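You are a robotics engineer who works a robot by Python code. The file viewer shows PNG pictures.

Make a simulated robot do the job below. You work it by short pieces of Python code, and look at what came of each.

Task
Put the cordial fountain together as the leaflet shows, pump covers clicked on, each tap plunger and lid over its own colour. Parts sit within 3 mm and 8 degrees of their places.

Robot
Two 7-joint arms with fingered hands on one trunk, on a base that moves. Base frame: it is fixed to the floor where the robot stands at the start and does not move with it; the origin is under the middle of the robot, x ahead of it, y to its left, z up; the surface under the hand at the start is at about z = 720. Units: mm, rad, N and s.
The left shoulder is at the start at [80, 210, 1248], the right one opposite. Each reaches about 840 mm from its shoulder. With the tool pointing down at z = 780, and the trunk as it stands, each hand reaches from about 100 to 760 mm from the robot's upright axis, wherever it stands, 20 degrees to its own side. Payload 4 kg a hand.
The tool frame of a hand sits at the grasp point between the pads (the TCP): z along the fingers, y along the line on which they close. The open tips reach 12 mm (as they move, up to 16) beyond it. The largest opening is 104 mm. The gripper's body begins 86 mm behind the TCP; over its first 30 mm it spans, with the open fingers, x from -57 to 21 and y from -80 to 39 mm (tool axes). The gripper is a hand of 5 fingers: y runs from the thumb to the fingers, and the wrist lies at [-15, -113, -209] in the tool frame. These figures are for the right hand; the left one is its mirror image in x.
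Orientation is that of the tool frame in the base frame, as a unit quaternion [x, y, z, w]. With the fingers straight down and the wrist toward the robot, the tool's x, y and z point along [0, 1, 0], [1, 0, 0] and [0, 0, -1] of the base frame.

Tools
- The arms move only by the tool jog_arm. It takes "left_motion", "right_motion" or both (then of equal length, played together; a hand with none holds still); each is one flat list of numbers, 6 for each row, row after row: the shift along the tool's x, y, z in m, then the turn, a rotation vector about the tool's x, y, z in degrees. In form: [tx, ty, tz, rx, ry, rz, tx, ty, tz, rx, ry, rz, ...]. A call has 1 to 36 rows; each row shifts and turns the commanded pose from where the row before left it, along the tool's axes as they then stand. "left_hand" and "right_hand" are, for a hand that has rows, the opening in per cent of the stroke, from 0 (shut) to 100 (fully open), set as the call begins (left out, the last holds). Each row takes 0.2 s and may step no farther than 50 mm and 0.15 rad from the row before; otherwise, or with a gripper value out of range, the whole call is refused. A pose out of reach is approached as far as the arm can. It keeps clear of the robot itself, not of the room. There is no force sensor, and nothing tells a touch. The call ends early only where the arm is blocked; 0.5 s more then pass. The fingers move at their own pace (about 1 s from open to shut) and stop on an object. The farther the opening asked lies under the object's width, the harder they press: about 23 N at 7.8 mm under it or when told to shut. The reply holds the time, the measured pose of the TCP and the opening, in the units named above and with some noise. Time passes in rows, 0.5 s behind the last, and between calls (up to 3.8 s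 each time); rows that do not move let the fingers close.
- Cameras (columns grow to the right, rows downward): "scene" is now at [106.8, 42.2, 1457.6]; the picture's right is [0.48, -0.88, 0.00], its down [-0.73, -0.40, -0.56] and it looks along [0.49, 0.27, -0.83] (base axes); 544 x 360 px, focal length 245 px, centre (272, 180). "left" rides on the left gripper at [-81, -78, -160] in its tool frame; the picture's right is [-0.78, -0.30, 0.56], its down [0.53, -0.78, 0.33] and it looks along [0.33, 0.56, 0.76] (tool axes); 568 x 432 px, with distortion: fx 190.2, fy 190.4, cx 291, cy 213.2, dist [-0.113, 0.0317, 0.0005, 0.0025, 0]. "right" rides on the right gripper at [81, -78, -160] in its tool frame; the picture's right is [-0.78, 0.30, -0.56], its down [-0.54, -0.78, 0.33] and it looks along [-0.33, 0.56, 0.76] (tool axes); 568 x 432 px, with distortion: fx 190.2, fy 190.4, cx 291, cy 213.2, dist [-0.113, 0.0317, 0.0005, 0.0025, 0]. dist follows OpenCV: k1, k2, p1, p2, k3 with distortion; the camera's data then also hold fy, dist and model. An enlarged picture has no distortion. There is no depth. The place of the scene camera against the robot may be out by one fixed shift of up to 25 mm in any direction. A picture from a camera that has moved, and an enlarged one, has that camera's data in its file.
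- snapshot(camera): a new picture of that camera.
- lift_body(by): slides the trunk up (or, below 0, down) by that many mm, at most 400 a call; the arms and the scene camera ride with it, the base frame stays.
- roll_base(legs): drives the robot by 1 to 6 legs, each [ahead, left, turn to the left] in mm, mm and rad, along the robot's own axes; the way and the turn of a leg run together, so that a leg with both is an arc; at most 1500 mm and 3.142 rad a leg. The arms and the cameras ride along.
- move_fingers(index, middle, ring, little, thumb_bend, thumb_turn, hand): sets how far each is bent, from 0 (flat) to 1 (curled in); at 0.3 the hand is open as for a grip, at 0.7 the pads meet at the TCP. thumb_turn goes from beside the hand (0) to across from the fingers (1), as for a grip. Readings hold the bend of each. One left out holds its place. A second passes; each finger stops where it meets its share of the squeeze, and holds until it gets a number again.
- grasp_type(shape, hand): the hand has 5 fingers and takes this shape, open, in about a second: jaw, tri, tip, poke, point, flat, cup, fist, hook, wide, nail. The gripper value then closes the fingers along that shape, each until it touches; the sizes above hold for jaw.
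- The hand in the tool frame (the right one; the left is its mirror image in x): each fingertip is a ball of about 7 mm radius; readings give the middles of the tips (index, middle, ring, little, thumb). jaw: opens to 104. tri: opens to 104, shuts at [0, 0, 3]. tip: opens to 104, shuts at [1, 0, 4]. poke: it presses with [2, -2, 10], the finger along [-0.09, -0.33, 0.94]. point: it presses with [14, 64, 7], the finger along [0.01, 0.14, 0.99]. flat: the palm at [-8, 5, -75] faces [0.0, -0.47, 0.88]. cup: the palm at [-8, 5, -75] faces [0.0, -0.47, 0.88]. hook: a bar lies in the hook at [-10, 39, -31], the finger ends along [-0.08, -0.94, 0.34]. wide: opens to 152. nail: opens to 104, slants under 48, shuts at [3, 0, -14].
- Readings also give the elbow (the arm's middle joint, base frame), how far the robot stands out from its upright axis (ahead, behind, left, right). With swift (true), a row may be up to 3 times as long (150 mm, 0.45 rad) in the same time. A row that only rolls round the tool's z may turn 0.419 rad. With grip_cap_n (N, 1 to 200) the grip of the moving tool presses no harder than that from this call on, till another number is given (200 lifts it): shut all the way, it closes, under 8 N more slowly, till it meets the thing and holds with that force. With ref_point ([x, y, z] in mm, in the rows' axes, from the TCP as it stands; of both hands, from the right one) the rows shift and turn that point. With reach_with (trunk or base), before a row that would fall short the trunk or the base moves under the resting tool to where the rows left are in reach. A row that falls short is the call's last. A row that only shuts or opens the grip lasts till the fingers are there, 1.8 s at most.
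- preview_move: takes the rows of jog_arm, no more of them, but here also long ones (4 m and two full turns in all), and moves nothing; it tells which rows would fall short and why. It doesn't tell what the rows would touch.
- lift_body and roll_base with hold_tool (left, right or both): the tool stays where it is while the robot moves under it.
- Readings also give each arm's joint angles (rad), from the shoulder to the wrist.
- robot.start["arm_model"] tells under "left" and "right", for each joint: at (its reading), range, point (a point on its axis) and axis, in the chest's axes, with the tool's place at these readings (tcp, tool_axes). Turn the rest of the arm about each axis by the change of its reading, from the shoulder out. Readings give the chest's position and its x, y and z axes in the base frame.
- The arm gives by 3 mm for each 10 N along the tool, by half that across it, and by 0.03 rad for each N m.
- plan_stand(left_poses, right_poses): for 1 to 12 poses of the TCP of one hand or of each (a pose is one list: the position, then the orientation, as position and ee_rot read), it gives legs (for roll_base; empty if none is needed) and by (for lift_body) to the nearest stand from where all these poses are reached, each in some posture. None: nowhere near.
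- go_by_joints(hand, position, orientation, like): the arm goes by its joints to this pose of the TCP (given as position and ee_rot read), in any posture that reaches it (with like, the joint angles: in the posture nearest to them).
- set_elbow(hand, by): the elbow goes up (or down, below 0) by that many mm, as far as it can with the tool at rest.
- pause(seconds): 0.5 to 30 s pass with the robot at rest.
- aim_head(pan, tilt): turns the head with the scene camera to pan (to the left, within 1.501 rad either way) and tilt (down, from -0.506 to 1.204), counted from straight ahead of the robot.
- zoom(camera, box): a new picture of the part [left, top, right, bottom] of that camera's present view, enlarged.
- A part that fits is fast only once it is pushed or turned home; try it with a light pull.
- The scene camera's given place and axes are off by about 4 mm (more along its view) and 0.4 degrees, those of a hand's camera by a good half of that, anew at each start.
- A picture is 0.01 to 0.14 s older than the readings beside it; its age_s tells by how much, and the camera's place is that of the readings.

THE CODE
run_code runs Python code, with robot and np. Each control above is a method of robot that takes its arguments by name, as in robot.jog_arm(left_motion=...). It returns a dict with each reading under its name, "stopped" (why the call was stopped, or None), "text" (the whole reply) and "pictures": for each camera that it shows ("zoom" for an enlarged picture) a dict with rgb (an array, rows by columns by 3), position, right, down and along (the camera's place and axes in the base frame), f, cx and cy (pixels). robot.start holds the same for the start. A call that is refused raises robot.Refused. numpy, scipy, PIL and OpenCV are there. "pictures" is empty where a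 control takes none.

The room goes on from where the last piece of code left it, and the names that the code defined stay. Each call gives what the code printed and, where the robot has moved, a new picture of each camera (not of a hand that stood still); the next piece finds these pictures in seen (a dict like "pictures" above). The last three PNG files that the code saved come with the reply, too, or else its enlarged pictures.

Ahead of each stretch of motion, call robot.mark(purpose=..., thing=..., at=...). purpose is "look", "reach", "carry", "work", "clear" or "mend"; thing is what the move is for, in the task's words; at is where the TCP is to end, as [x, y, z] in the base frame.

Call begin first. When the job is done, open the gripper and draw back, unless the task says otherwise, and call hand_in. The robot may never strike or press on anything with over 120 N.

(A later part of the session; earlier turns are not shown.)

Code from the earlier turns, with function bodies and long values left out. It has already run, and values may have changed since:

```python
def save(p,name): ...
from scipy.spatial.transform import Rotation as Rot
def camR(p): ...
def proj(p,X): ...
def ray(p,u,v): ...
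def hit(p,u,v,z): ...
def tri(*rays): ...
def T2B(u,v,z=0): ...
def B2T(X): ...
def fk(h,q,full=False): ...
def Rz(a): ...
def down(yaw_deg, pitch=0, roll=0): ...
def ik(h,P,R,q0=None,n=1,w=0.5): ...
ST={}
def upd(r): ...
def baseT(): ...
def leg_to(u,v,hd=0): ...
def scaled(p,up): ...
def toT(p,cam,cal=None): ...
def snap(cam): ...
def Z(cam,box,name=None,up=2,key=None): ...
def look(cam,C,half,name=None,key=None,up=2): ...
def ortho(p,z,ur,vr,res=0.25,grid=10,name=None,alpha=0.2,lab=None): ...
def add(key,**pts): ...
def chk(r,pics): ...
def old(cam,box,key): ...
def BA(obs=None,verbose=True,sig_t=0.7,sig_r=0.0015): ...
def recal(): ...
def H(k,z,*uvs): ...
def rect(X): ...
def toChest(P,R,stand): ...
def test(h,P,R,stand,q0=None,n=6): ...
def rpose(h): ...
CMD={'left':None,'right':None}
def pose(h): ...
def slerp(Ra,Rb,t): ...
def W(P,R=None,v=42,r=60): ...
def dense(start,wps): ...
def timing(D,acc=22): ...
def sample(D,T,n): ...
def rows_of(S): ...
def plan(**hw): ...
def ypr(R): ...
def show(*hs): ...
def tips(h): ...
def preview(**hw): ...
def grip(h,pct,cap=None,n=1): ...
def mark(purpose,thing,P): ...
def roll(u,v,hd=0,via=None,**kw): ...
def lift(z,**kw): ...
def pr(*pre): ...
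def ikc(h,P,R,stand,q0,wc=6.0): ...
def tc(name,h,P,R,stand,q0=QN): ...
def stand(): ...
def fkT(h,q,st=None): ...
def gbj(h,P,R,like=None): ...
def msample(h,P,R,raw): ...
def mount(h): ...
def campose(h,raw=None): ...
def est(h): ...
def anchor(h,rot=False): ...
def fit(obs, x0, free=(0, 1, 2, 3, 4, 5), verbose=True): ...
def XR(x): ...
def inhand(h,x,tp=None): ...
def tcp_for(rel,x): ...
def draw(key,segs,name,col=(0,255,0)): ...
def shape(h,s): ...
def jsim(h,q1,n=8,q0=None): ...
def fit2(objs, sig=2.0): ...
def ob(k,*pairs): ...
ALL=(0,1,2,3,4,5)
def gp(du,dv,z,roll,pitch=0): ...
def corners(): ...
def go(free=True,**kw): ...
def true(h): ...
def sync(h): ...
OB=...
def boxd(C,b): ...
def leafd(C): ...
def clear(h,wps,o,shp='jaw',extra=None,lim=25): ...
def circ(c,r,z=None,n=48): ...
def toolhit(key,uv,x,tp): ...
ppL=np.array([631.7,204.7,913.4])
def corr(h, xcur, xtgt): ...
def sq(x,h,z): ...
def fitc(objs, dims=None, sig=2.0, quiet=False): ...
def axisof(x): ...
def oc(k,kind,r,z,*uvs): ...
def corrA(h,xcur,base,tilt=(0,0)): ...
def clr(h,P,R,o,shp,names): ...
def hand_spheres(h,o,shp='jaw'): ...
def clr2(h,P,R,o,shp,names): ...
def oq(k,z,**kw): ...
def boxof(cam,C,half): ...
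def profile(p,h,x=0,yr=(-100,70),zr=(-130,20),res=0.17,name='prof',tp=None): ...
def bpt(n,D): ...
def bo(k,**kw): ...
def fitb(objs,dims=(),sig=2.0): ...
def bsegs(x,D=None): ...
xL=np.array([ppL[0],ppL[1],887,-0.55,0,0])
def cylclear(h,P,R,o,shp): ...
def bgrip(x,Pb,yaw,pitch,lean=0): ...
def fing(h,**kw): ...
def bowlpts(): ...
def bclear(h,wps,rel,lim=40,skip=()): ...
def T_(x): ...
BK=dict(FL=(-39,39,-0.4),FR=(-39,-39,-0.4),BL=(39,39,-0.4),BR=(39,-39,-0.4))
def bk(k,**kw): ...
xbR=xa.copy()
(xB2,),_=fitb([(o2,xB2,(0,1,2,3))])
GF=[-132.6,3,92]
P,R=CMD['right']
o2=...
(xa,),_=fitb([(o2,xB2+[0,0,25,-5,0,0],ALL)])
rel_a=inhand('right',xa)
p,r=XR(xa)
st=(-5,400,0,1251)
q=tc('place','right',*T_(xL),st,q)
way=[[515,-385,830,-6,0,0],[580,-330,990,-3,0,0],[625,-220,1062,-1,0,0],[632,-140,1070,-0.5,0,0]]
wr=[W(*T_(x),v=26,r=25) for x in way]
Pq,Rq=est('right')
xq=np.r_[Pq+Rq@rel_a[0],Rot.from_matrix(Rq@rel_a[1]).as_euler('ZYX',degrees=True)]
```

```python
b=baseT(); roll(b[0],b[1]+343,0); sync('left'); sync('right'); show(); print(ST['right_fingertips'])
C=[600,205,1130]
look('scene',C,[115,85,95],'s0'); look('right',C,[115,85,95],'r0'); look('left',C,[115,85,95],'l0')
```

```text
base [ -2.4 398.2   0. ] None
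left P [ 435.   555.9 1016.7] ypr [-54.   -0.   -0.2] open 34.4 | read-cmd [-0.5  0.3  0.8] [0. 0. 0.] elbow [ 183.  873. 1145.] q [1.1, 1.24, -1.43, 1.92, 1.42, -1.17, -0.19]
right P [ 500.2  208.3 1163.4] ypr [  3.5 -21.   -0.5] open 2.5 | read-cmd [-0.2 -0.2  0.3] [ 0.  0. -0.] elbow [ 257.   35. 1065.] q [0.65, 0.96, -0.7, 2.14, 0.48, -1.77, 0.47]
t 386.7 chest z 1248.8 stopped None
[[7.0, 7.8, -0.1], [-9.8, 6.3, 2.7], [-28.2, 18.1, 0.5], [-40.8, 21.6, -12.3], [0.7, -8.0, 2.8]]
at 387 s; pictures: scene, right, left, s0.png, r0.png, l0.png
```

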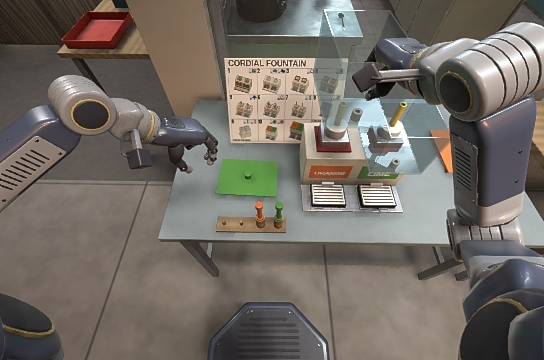

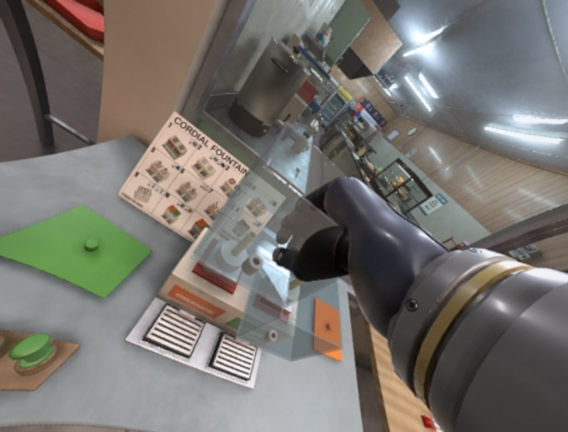

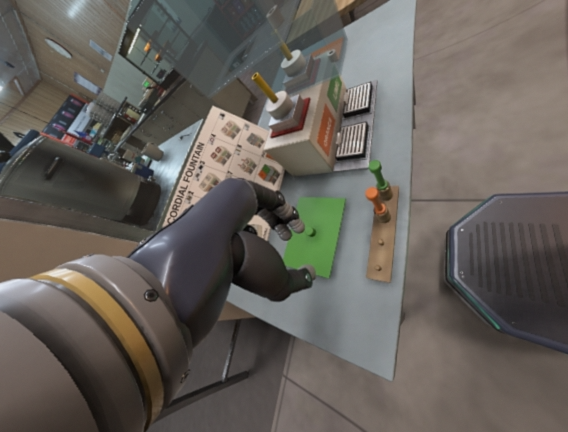

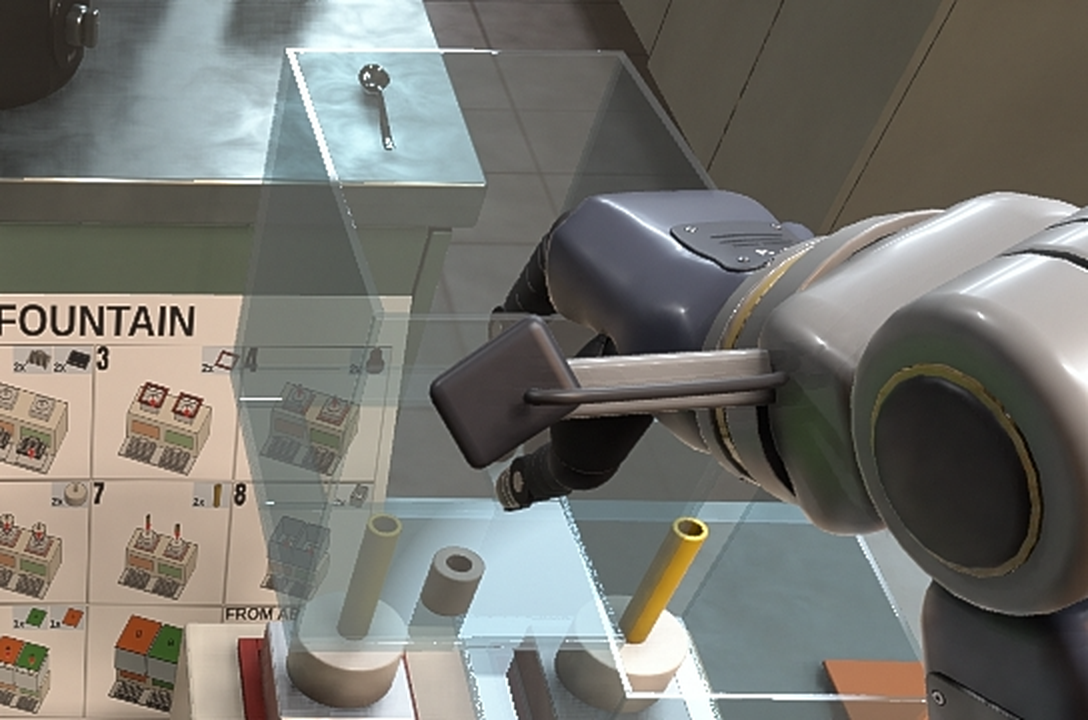

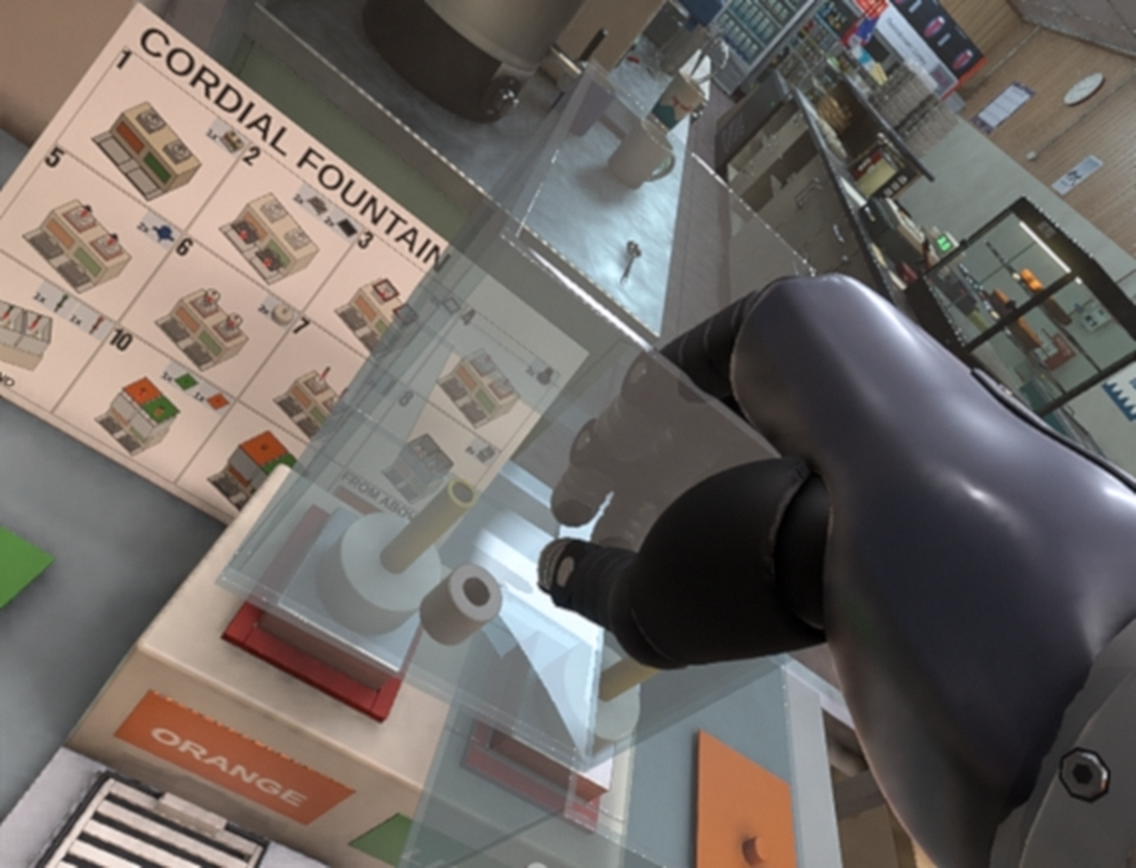

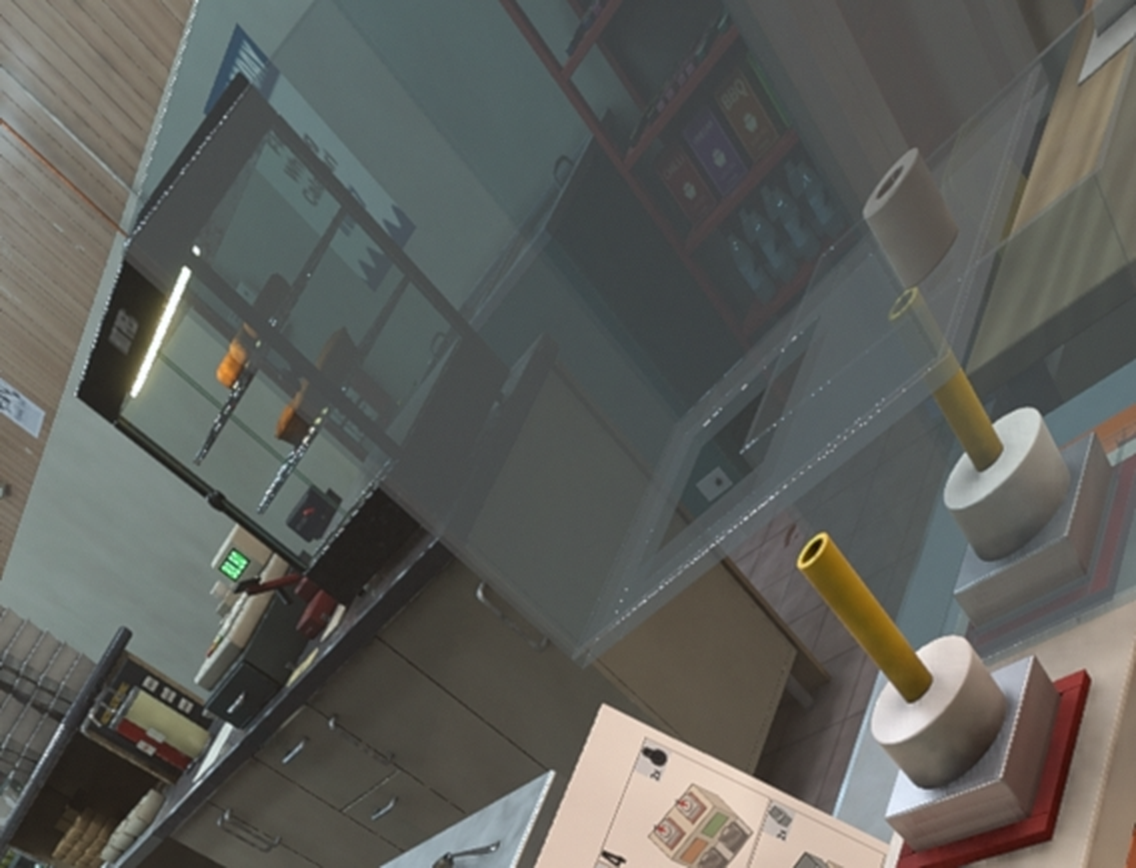

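```python
o2=bo('s0',tBL=(284,48),tBR=(623,51),tFL=(375,316),bFL=(290,648),bBL=(229,370),seat=(459,565))+bo('r0',tBL=(591,62),tFL=(496,215),bFL=(216,582),bFR=(583,772),seat=(476,591))+bo('l0',bBL=(583,668),tBL=(121,229),seat=(891,184))
(xa,),_=fitb([(o2,[632,205,1068,0,0,0],ALL)]); p,r=XR(xa); print((tips('right')-p)@r)
draw('r0',bsegs(xa),'d1'); draw('s0',bsegs(xa)+bsegs(xbR),'d2'); draw('l0',bsegs(xa)+bsegs(xbR),'d3')
```

```text
fit [ 629.2  211.3 1066.4    1.7    1.2    1.2]
{}
res [('s0', 'tBL', 4), ('s0', 'tBR', 3), ('s0', 'tFL', 3), ('s0', 'bFL', 5), ('s0', 'bBL', 2), ('s0', 'seat', 3), ('r0', 'tBL', 11), ('r0', 'tFL', 10), ('r0', 'bFL', 7), ('r0', 'bFR', 1), ('r0', 'seat', 3), ('l0', 'bBL', 7), ('l0', 'tBL', 14), ('l0', 'seat', 10)] shifts {'s0': [-0.4, -0.4, 0.8], 'r0': [-0.5, -0.2, -0.8], 'l0': [1.0, 0.6, -0.0]}
[[-124.1   10.2   97. ]
 [-124.    -6.7   94.4]
 [-113.4  -24.6  101.4]
 [-114.6  -36.8  115. ]
 [-137.5    3.3   88.6]]
at 387 s; pictures: d1.png, d2.png, d3.png
```

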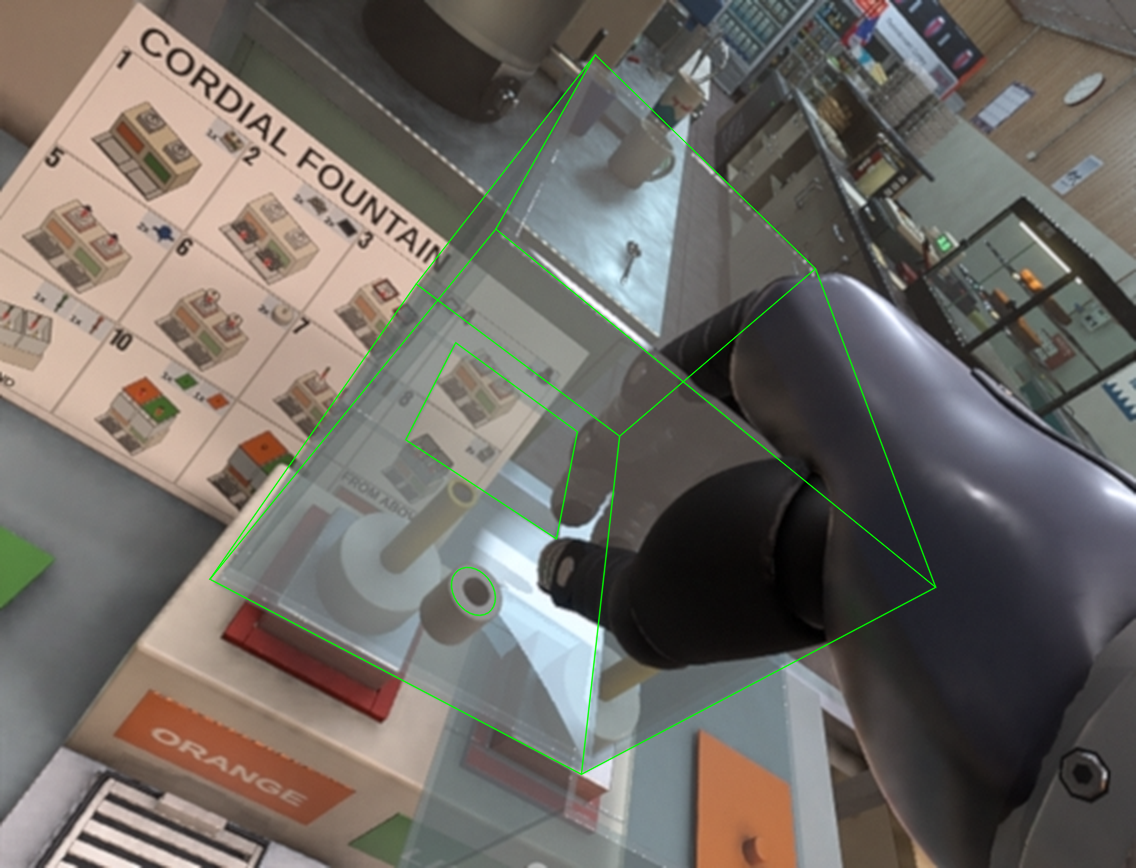

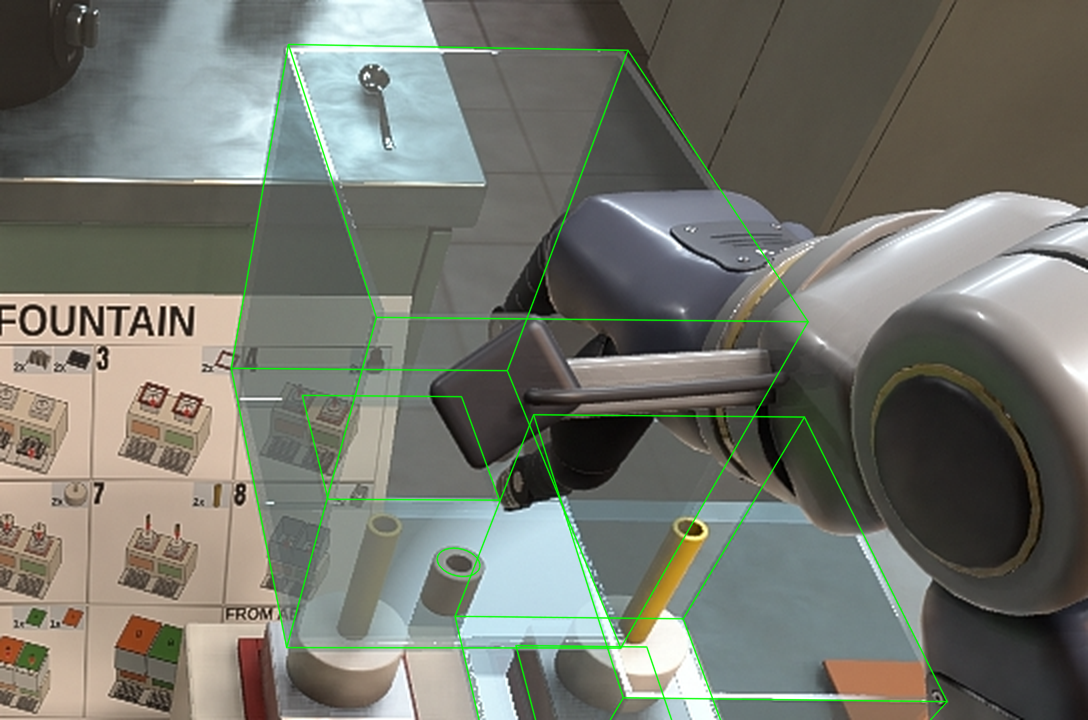

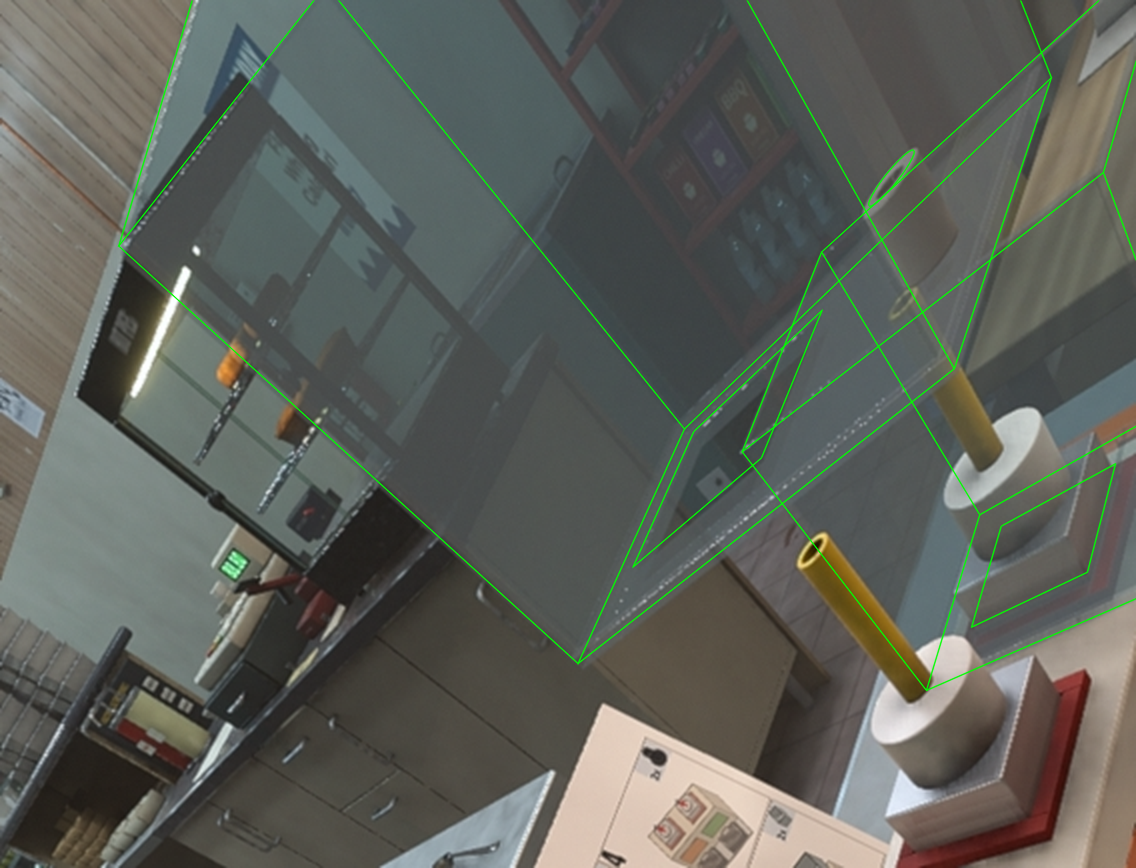

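```python
Pn,Rn=corr('right',xa,[xL[0],xL[1]+1,952,-0.55,0,0]); print(Pn,ypr(Rn))
wr=[W(Pn+[0,1,95],Rn,v=8,r=8),W(Pn+[0,1,20],Rn,v=14),W(Pn,Rn,v=8)]
preview(right=wr+[W(Pn-[0,0,68],Rn)])
go(right=wr,post=1); print(ST['right_fingertips'])
C=[612,205,960]
look('scene',[600,205,1020],[110,80,80],'s0'); look('right',C,[100,72,35],'r0'); look('left',[600,205,990],[105,72,70],'l0')
```

```text
[ 500.8  210.1 1045.9] [  1.8 -22.2  -1.9]
14 rows: every row is in reach
12 rows: every row is in reach
right P [ 499.5  211.6 1046. ] ypr [  1.8 -22.1  -1.7] open 2.5 | read-cmd [-1.3  1.5  0.1] [0.2 0.2 0.1] elbow [146.  83. 974.] q [0.86, 0.47, -1.02, 2.17, 0.11, -1.4, 0.35]
t 389.5 chest z 1246.8 stopped None
   cam-cmd right [-0.5  1.   0.1]
[[7.0, 7.2, -0.2], [-9.7, 5.8, 2.4], [-28.2, 18.1, 0.5], [-42.8, 19.6, -12.1], [0.7, -9.3, 2.8]]
at 390 s; pictures: scene, right, s0.png, r0.png, l0.png
```

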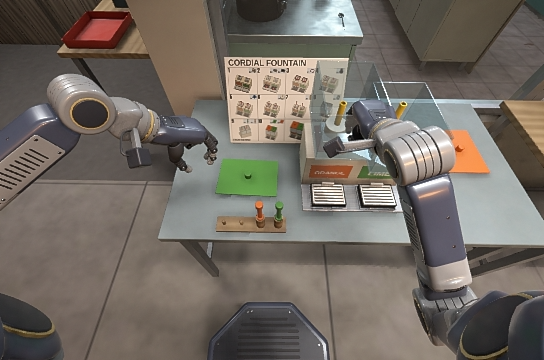

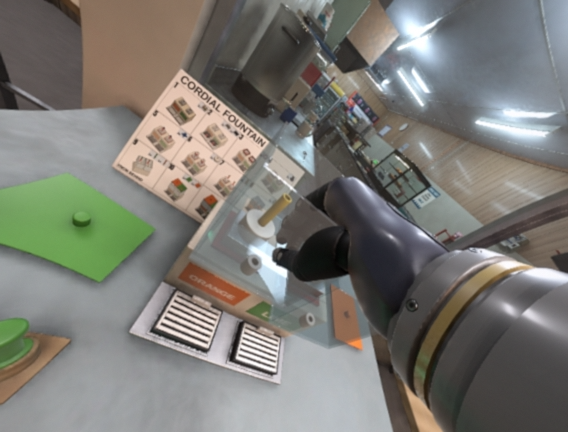

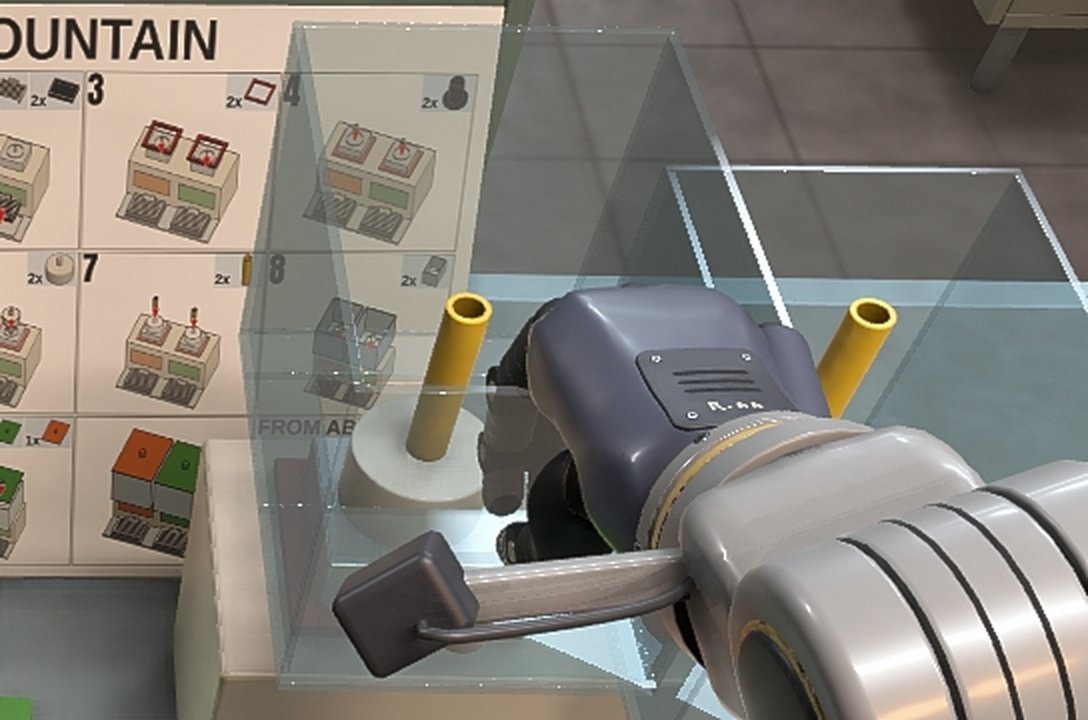

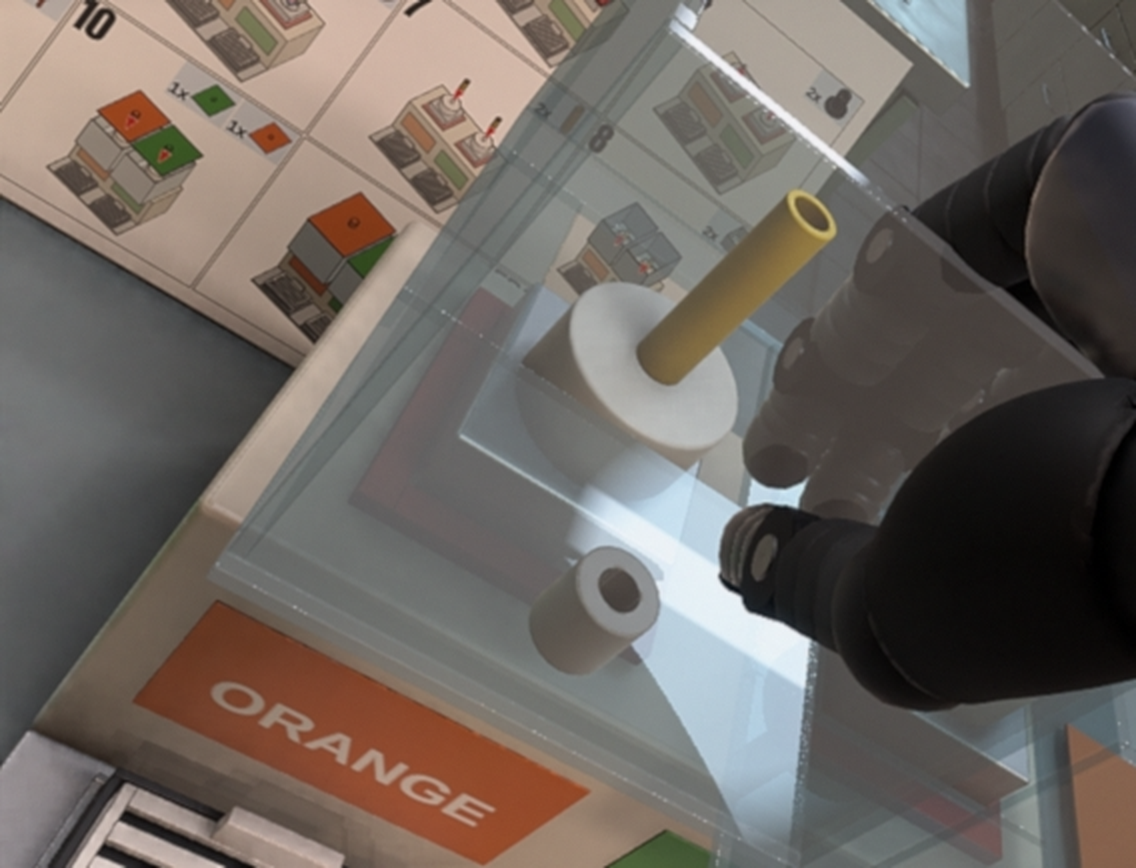

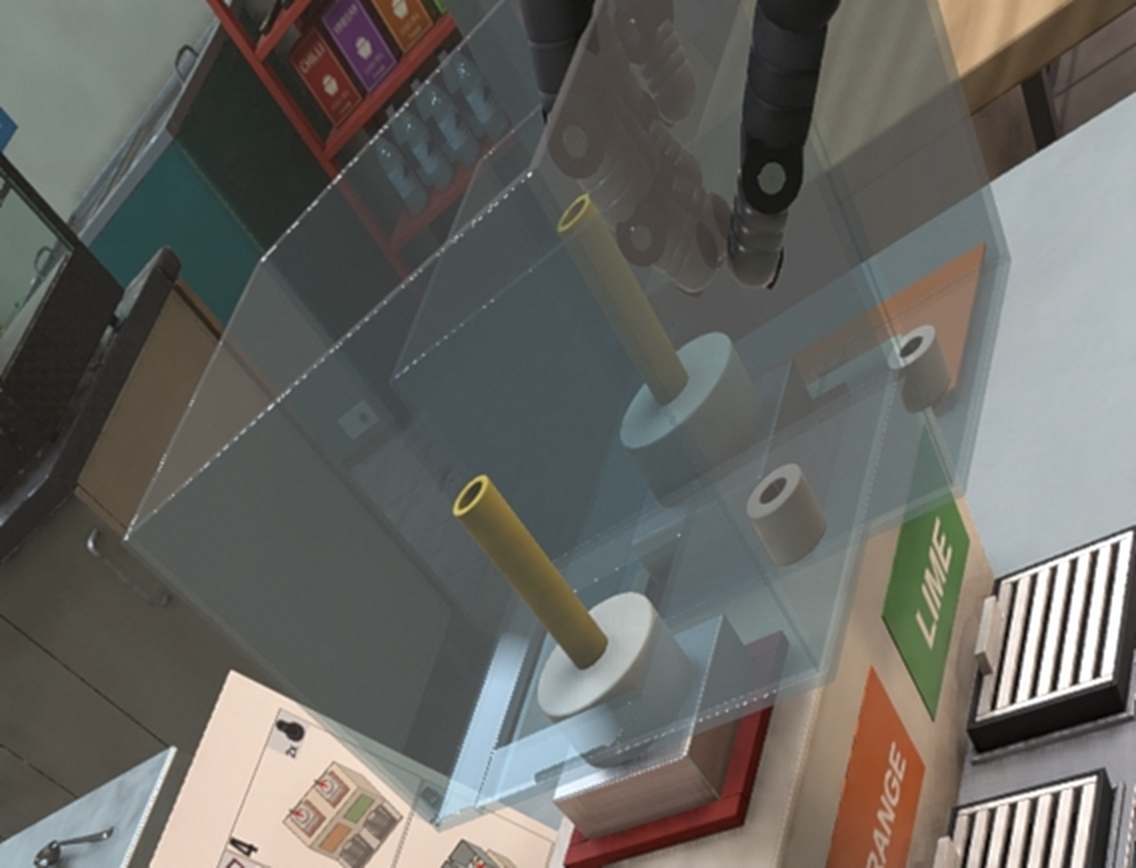

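```python
o2=bo('s0',tBL=(295,21),tBR=(675,27),bFL=(278,689),bFR=(657,691),bBL=(240,329))+bo('r0',bFL=(208,579),seat=(618,590),hFL=(498,350))+bo('l0',bBL=(436,832),bFL=(833,679),tBL=(123,539),tBR=(260,260),seat=(777,491),tFL=(530,173))
ob_=bk('s0',FL=(331,565),BL=(319,439))+bk('r0',FL=(458,436),BL=(542,285))+bk('l0',FR=(722,615),FL=(690,759),BL=(554,803))
(xa,xk),_=fitb([(o2,[632,205,952,0,0,0],ALL),(ob_,[*ppL,-0.55,0,0],(0,1,2,3))])
draw('r0',bsegs(xa),'d1'); draw('s0',bsegs(xa),'d2'); draw('l0',bsegs(xa),'d3')
```

```text
fit [631.1 208.  948.6  -0.2   0.8   0.5]
fit [634.1 203.  911.4  -1.    0.    0. ]
{}
res [('s0', 'tBL', 1), ('s0', 'tBR', 1), ('s0', 'bFL', 2), ('s0', 'bFR', 3), ('s0', 'bBL', 4), ('r0', 'bFL', 6), ('r0', 'seat', 1), ('r0', 'hFL', 11), ('l0', 'bBL', 1), ('l0', 'bFL', 2), ('l0', 'tBL', 6), ('l0', 'tBR', 2), ('l0', 'seat', 5), ('l0', 'tFL', 7), ('s0', '.', 2), ('s0', '.', 2), ('r0', '.', 1), ('r0', '.', 4), ('l0', '.', 3), ('l0', '.', 5), ('l0', '.', 2)] shifts {'s0': [0.6, -0.1, 0.1], 'r0': [0.1, -0.1, -0.1], 'l0': [-0.7, 0.2, 0.0]}
at 390 s; pictures: d1.png, d2.png, d3.png
```

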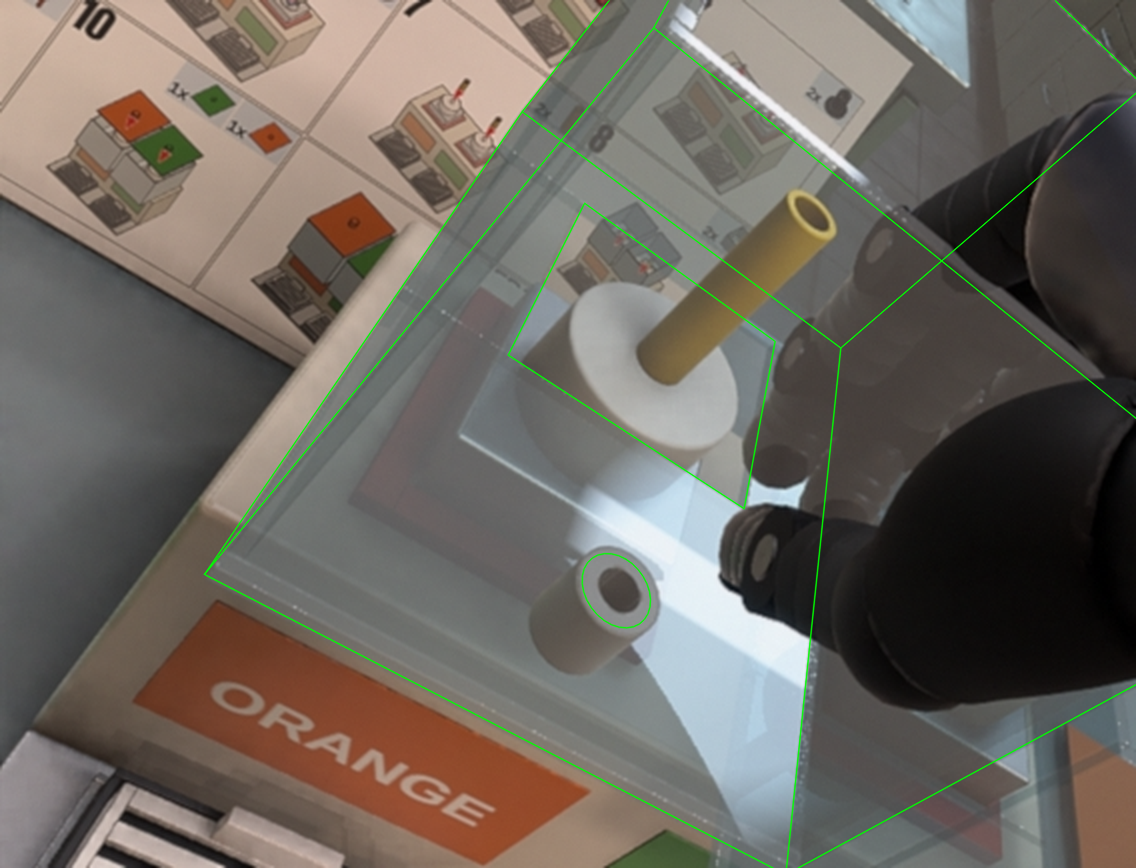

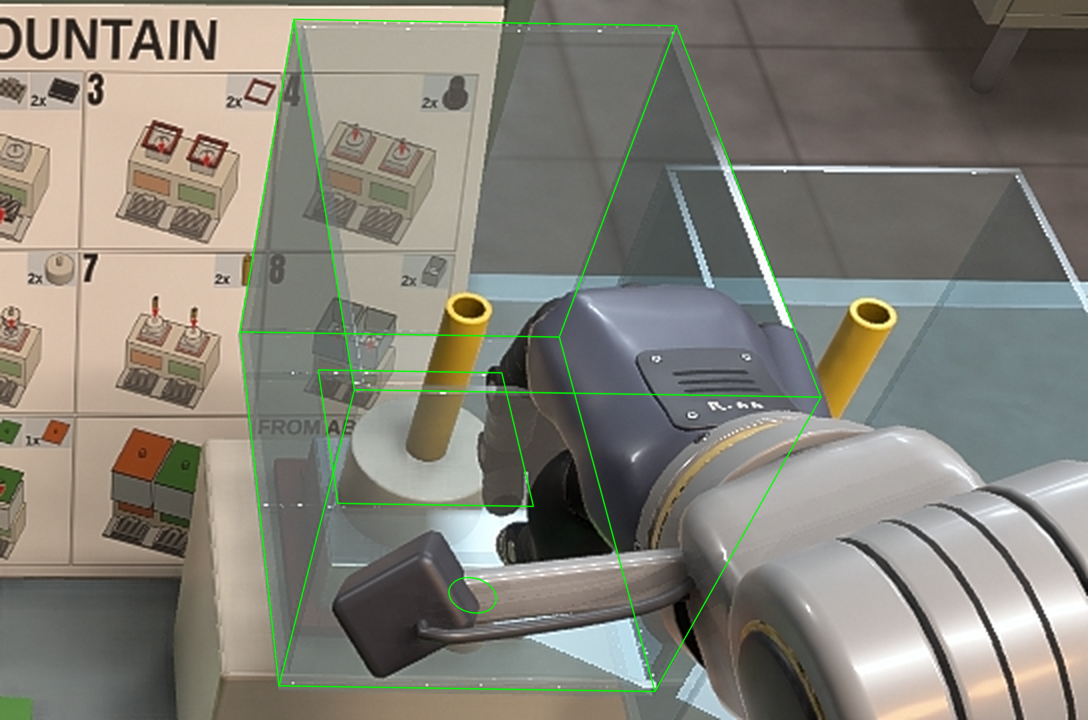

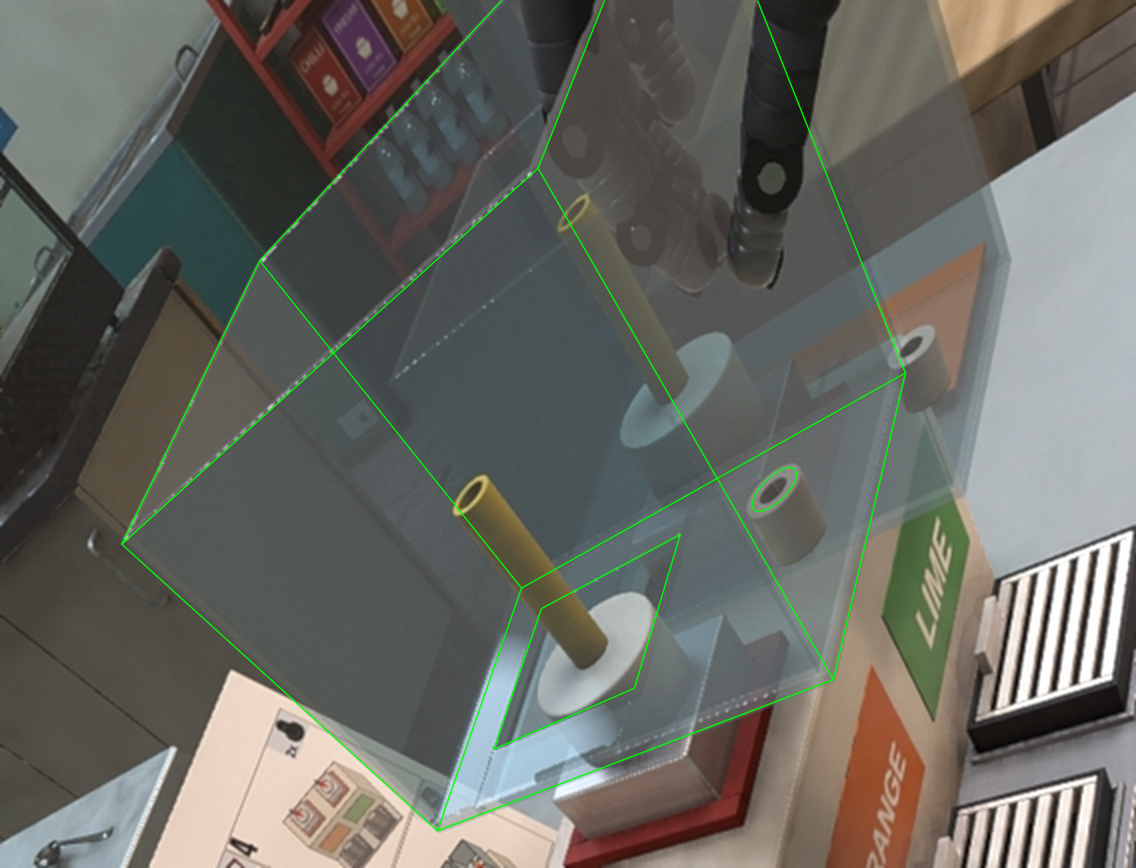

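```python
Pn,Rn=corr('right',xa,[632.6,204,917,-0.55,0,0]); print(Pn-CMD['right'][0],ypr(Rn))
go(right=[W(Pn+[0,0,29],Rn,v=3,r=4),W(Pn+[0,0,8],Rn,v=7),W(Pn,Rn,v=4)],post=1); print(ST['right_fingertips'])
C=[612,205,930]
look('scene',[600,205,985],[110,80,80],'s0'); look('right',C,[100,72,35],'r0'); look('left',C,[100,72,35],'l0')
```

```text
[  0.2  -2.3 -33.4] [  1.6 -23.   -2.4]
7 rows: every row is in reach
right P [ 501.2  207.7 1012.1] ypr [  1.6 -22.8  -2.7] open 2.5 | read-cmd [ 0.2 -0.  -0.4] [-0.3  0.1 -0.1] elbow [110. 115. 954.] q [0.96, 0.3, -1.1, 2.14, 0.01, -1.25, 0.25]
t 391.3 chest z 1246.8 stopped None
   cam-cmd right [-0.9 -0.6 -1.3]
[[7.0, 7.2, -0.2], [-9.7, 5.8, 2.4], [-28.2, 18.1, 0.5], [-42.8, 19.6, -12.1], [0.7, -9.3, 2.8]]
at 391 s; pictures: scene, right, s0.png, r0.png, l0.png
```

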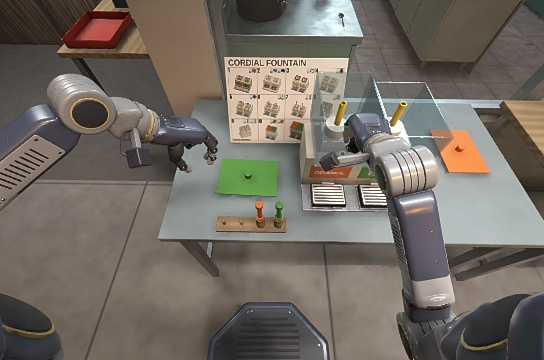

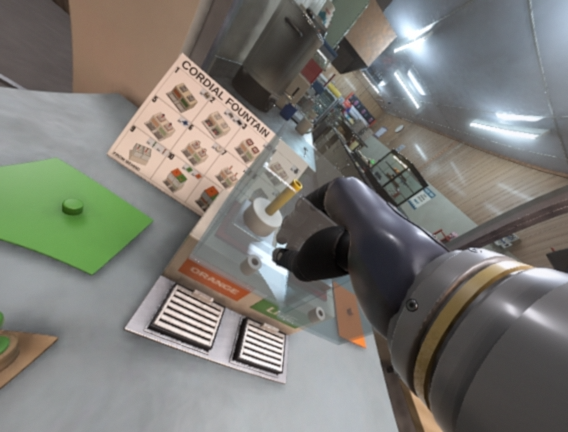

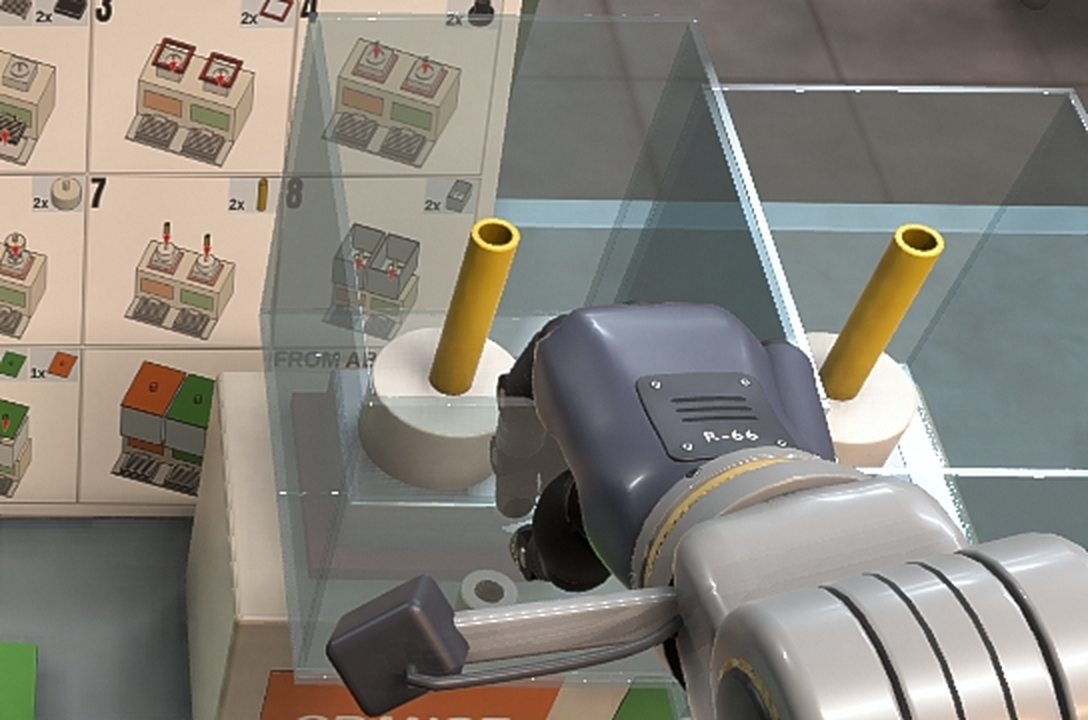

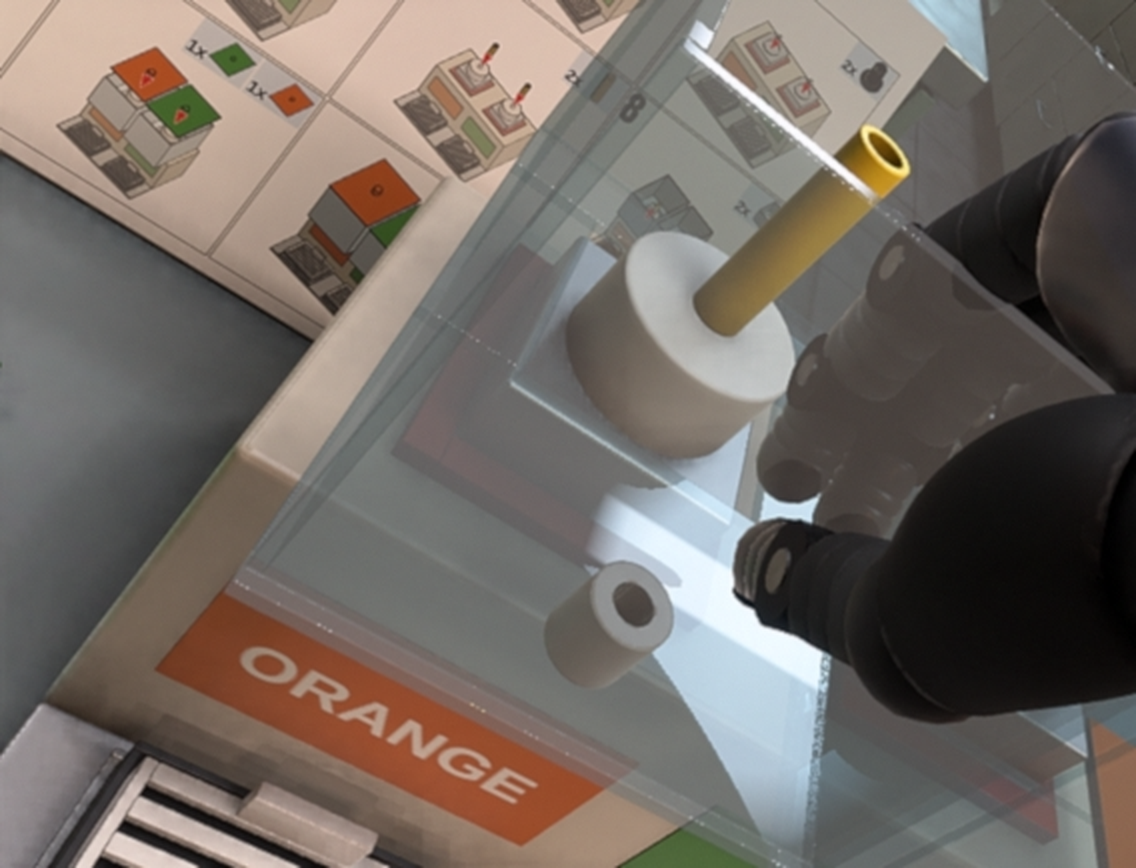

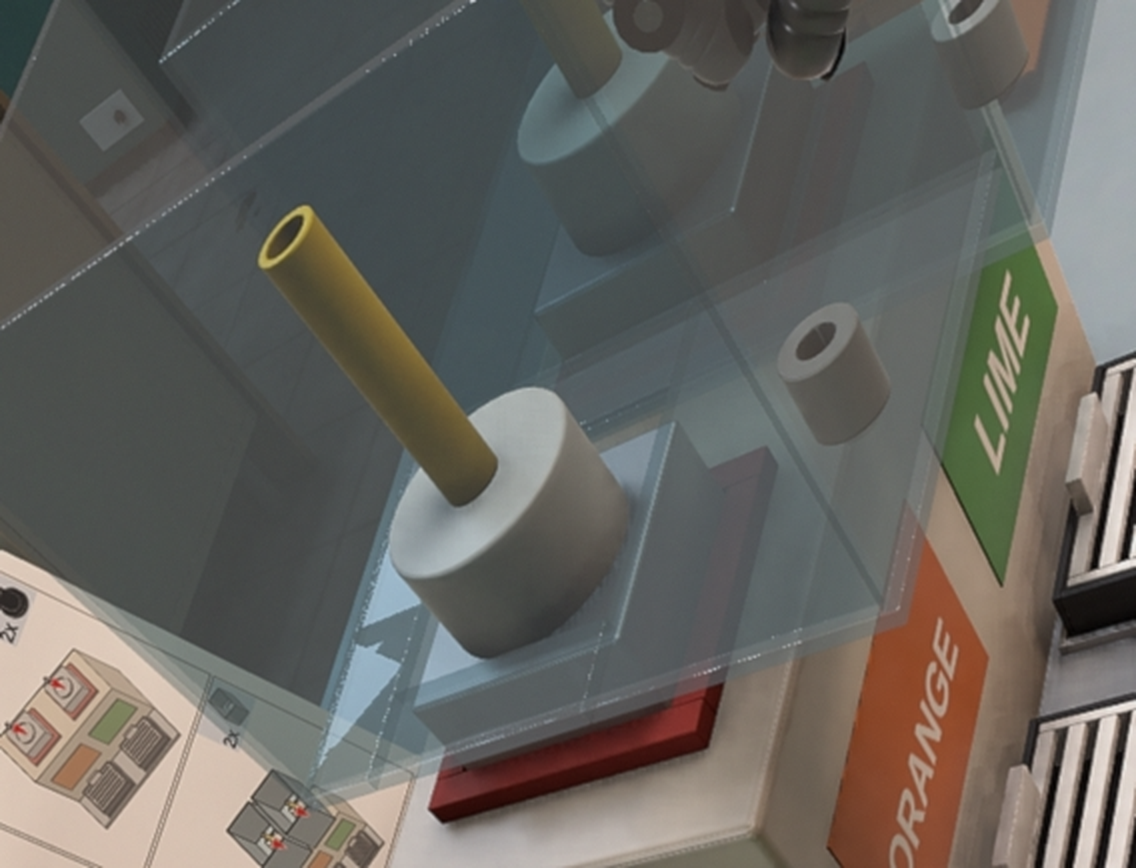

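```python
o2=bo('s0',tBL=(309,13),tBR=(697,19),bFL=(294,684),bFR=(675,689),bBL=(260,313),seat=(490,592))+bo('r0',bFL=(224,594),seat=(633,603))+bo('l0',bBL=(307,811),bFL=(902,622),seat=(817,340))
ob_=bk('s0',FL=(351,503),BL=(336,371))+bk('r0',FL=(509,384),BL=(587,237),FR=(731,523))+bk('l0',FR=(675,421),FL=(619,639),BL=(414,710))
(xa,xk),_=fitb([(o2,[632,205,917,0,0,0],ALL),(ob_,[*ppL,-0.55,0,0],(0,1,2))])
p,r=XR(xa); pk,rk=XR(xk); print('block corners in bowl frame\n',np.array([(pk+rk@np.array(BK[c])-p)@r for c in BK]))
def ksegs(x):
    p,r=XR(x); return [np.array([BK[c] for c in('FL','FR','BR','BL','FL')])@r.T+p]
for c,k in(('right','r1'),('scene','s1'),('left','l1')):
    look(c,[632,205,918],[50,55,10],key=k); draw(k,bsegs(xa)+ksegs(xk),k)
```

```text
fit [632.4 202.1 916.5  -0.4  -0.   -0.2]
fit [632.7 203.8 912.6  -0.6   0.    0. ]
{}
res [('s0', 'tBL', 1), ('s0', 'tBR', 2), ('s0', 'bFL', 2), ('s0', 'bFR', 1), ('s0', 'bBL', 2), ('s0', 'seat', 1), ('r0', 'bFL', 3), ('r0', 'seat', 2), ('l0', 'bBL', 1), ('l0', 'bFL', 2), ('l0', 'seat', 1), ('s0', '.', 1), ('s0', '.', 1), ('r0', '.', 2), ('r0', '.', 3), ('r0', '.', 3), ('l0', '.', 1), ('l0', '.', 3), ('l0', '.', 1)] shifts {'s0': [0.4, -0.3, 0.0], 'r0': [0.8, 0.4, 0.5], 'l0': [-1.2, -0.0, -0.5]}
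block corners in bowl frame
 [[-38.6  40.9  -4.2]
 [-38.8 -37.1  -4.5]
 [ 39.4  40.6  -4.3]
 [ 39.2 -37.4  -4.5]]
at 391 s; pictures: r1.png, s1.png, l1.png
```

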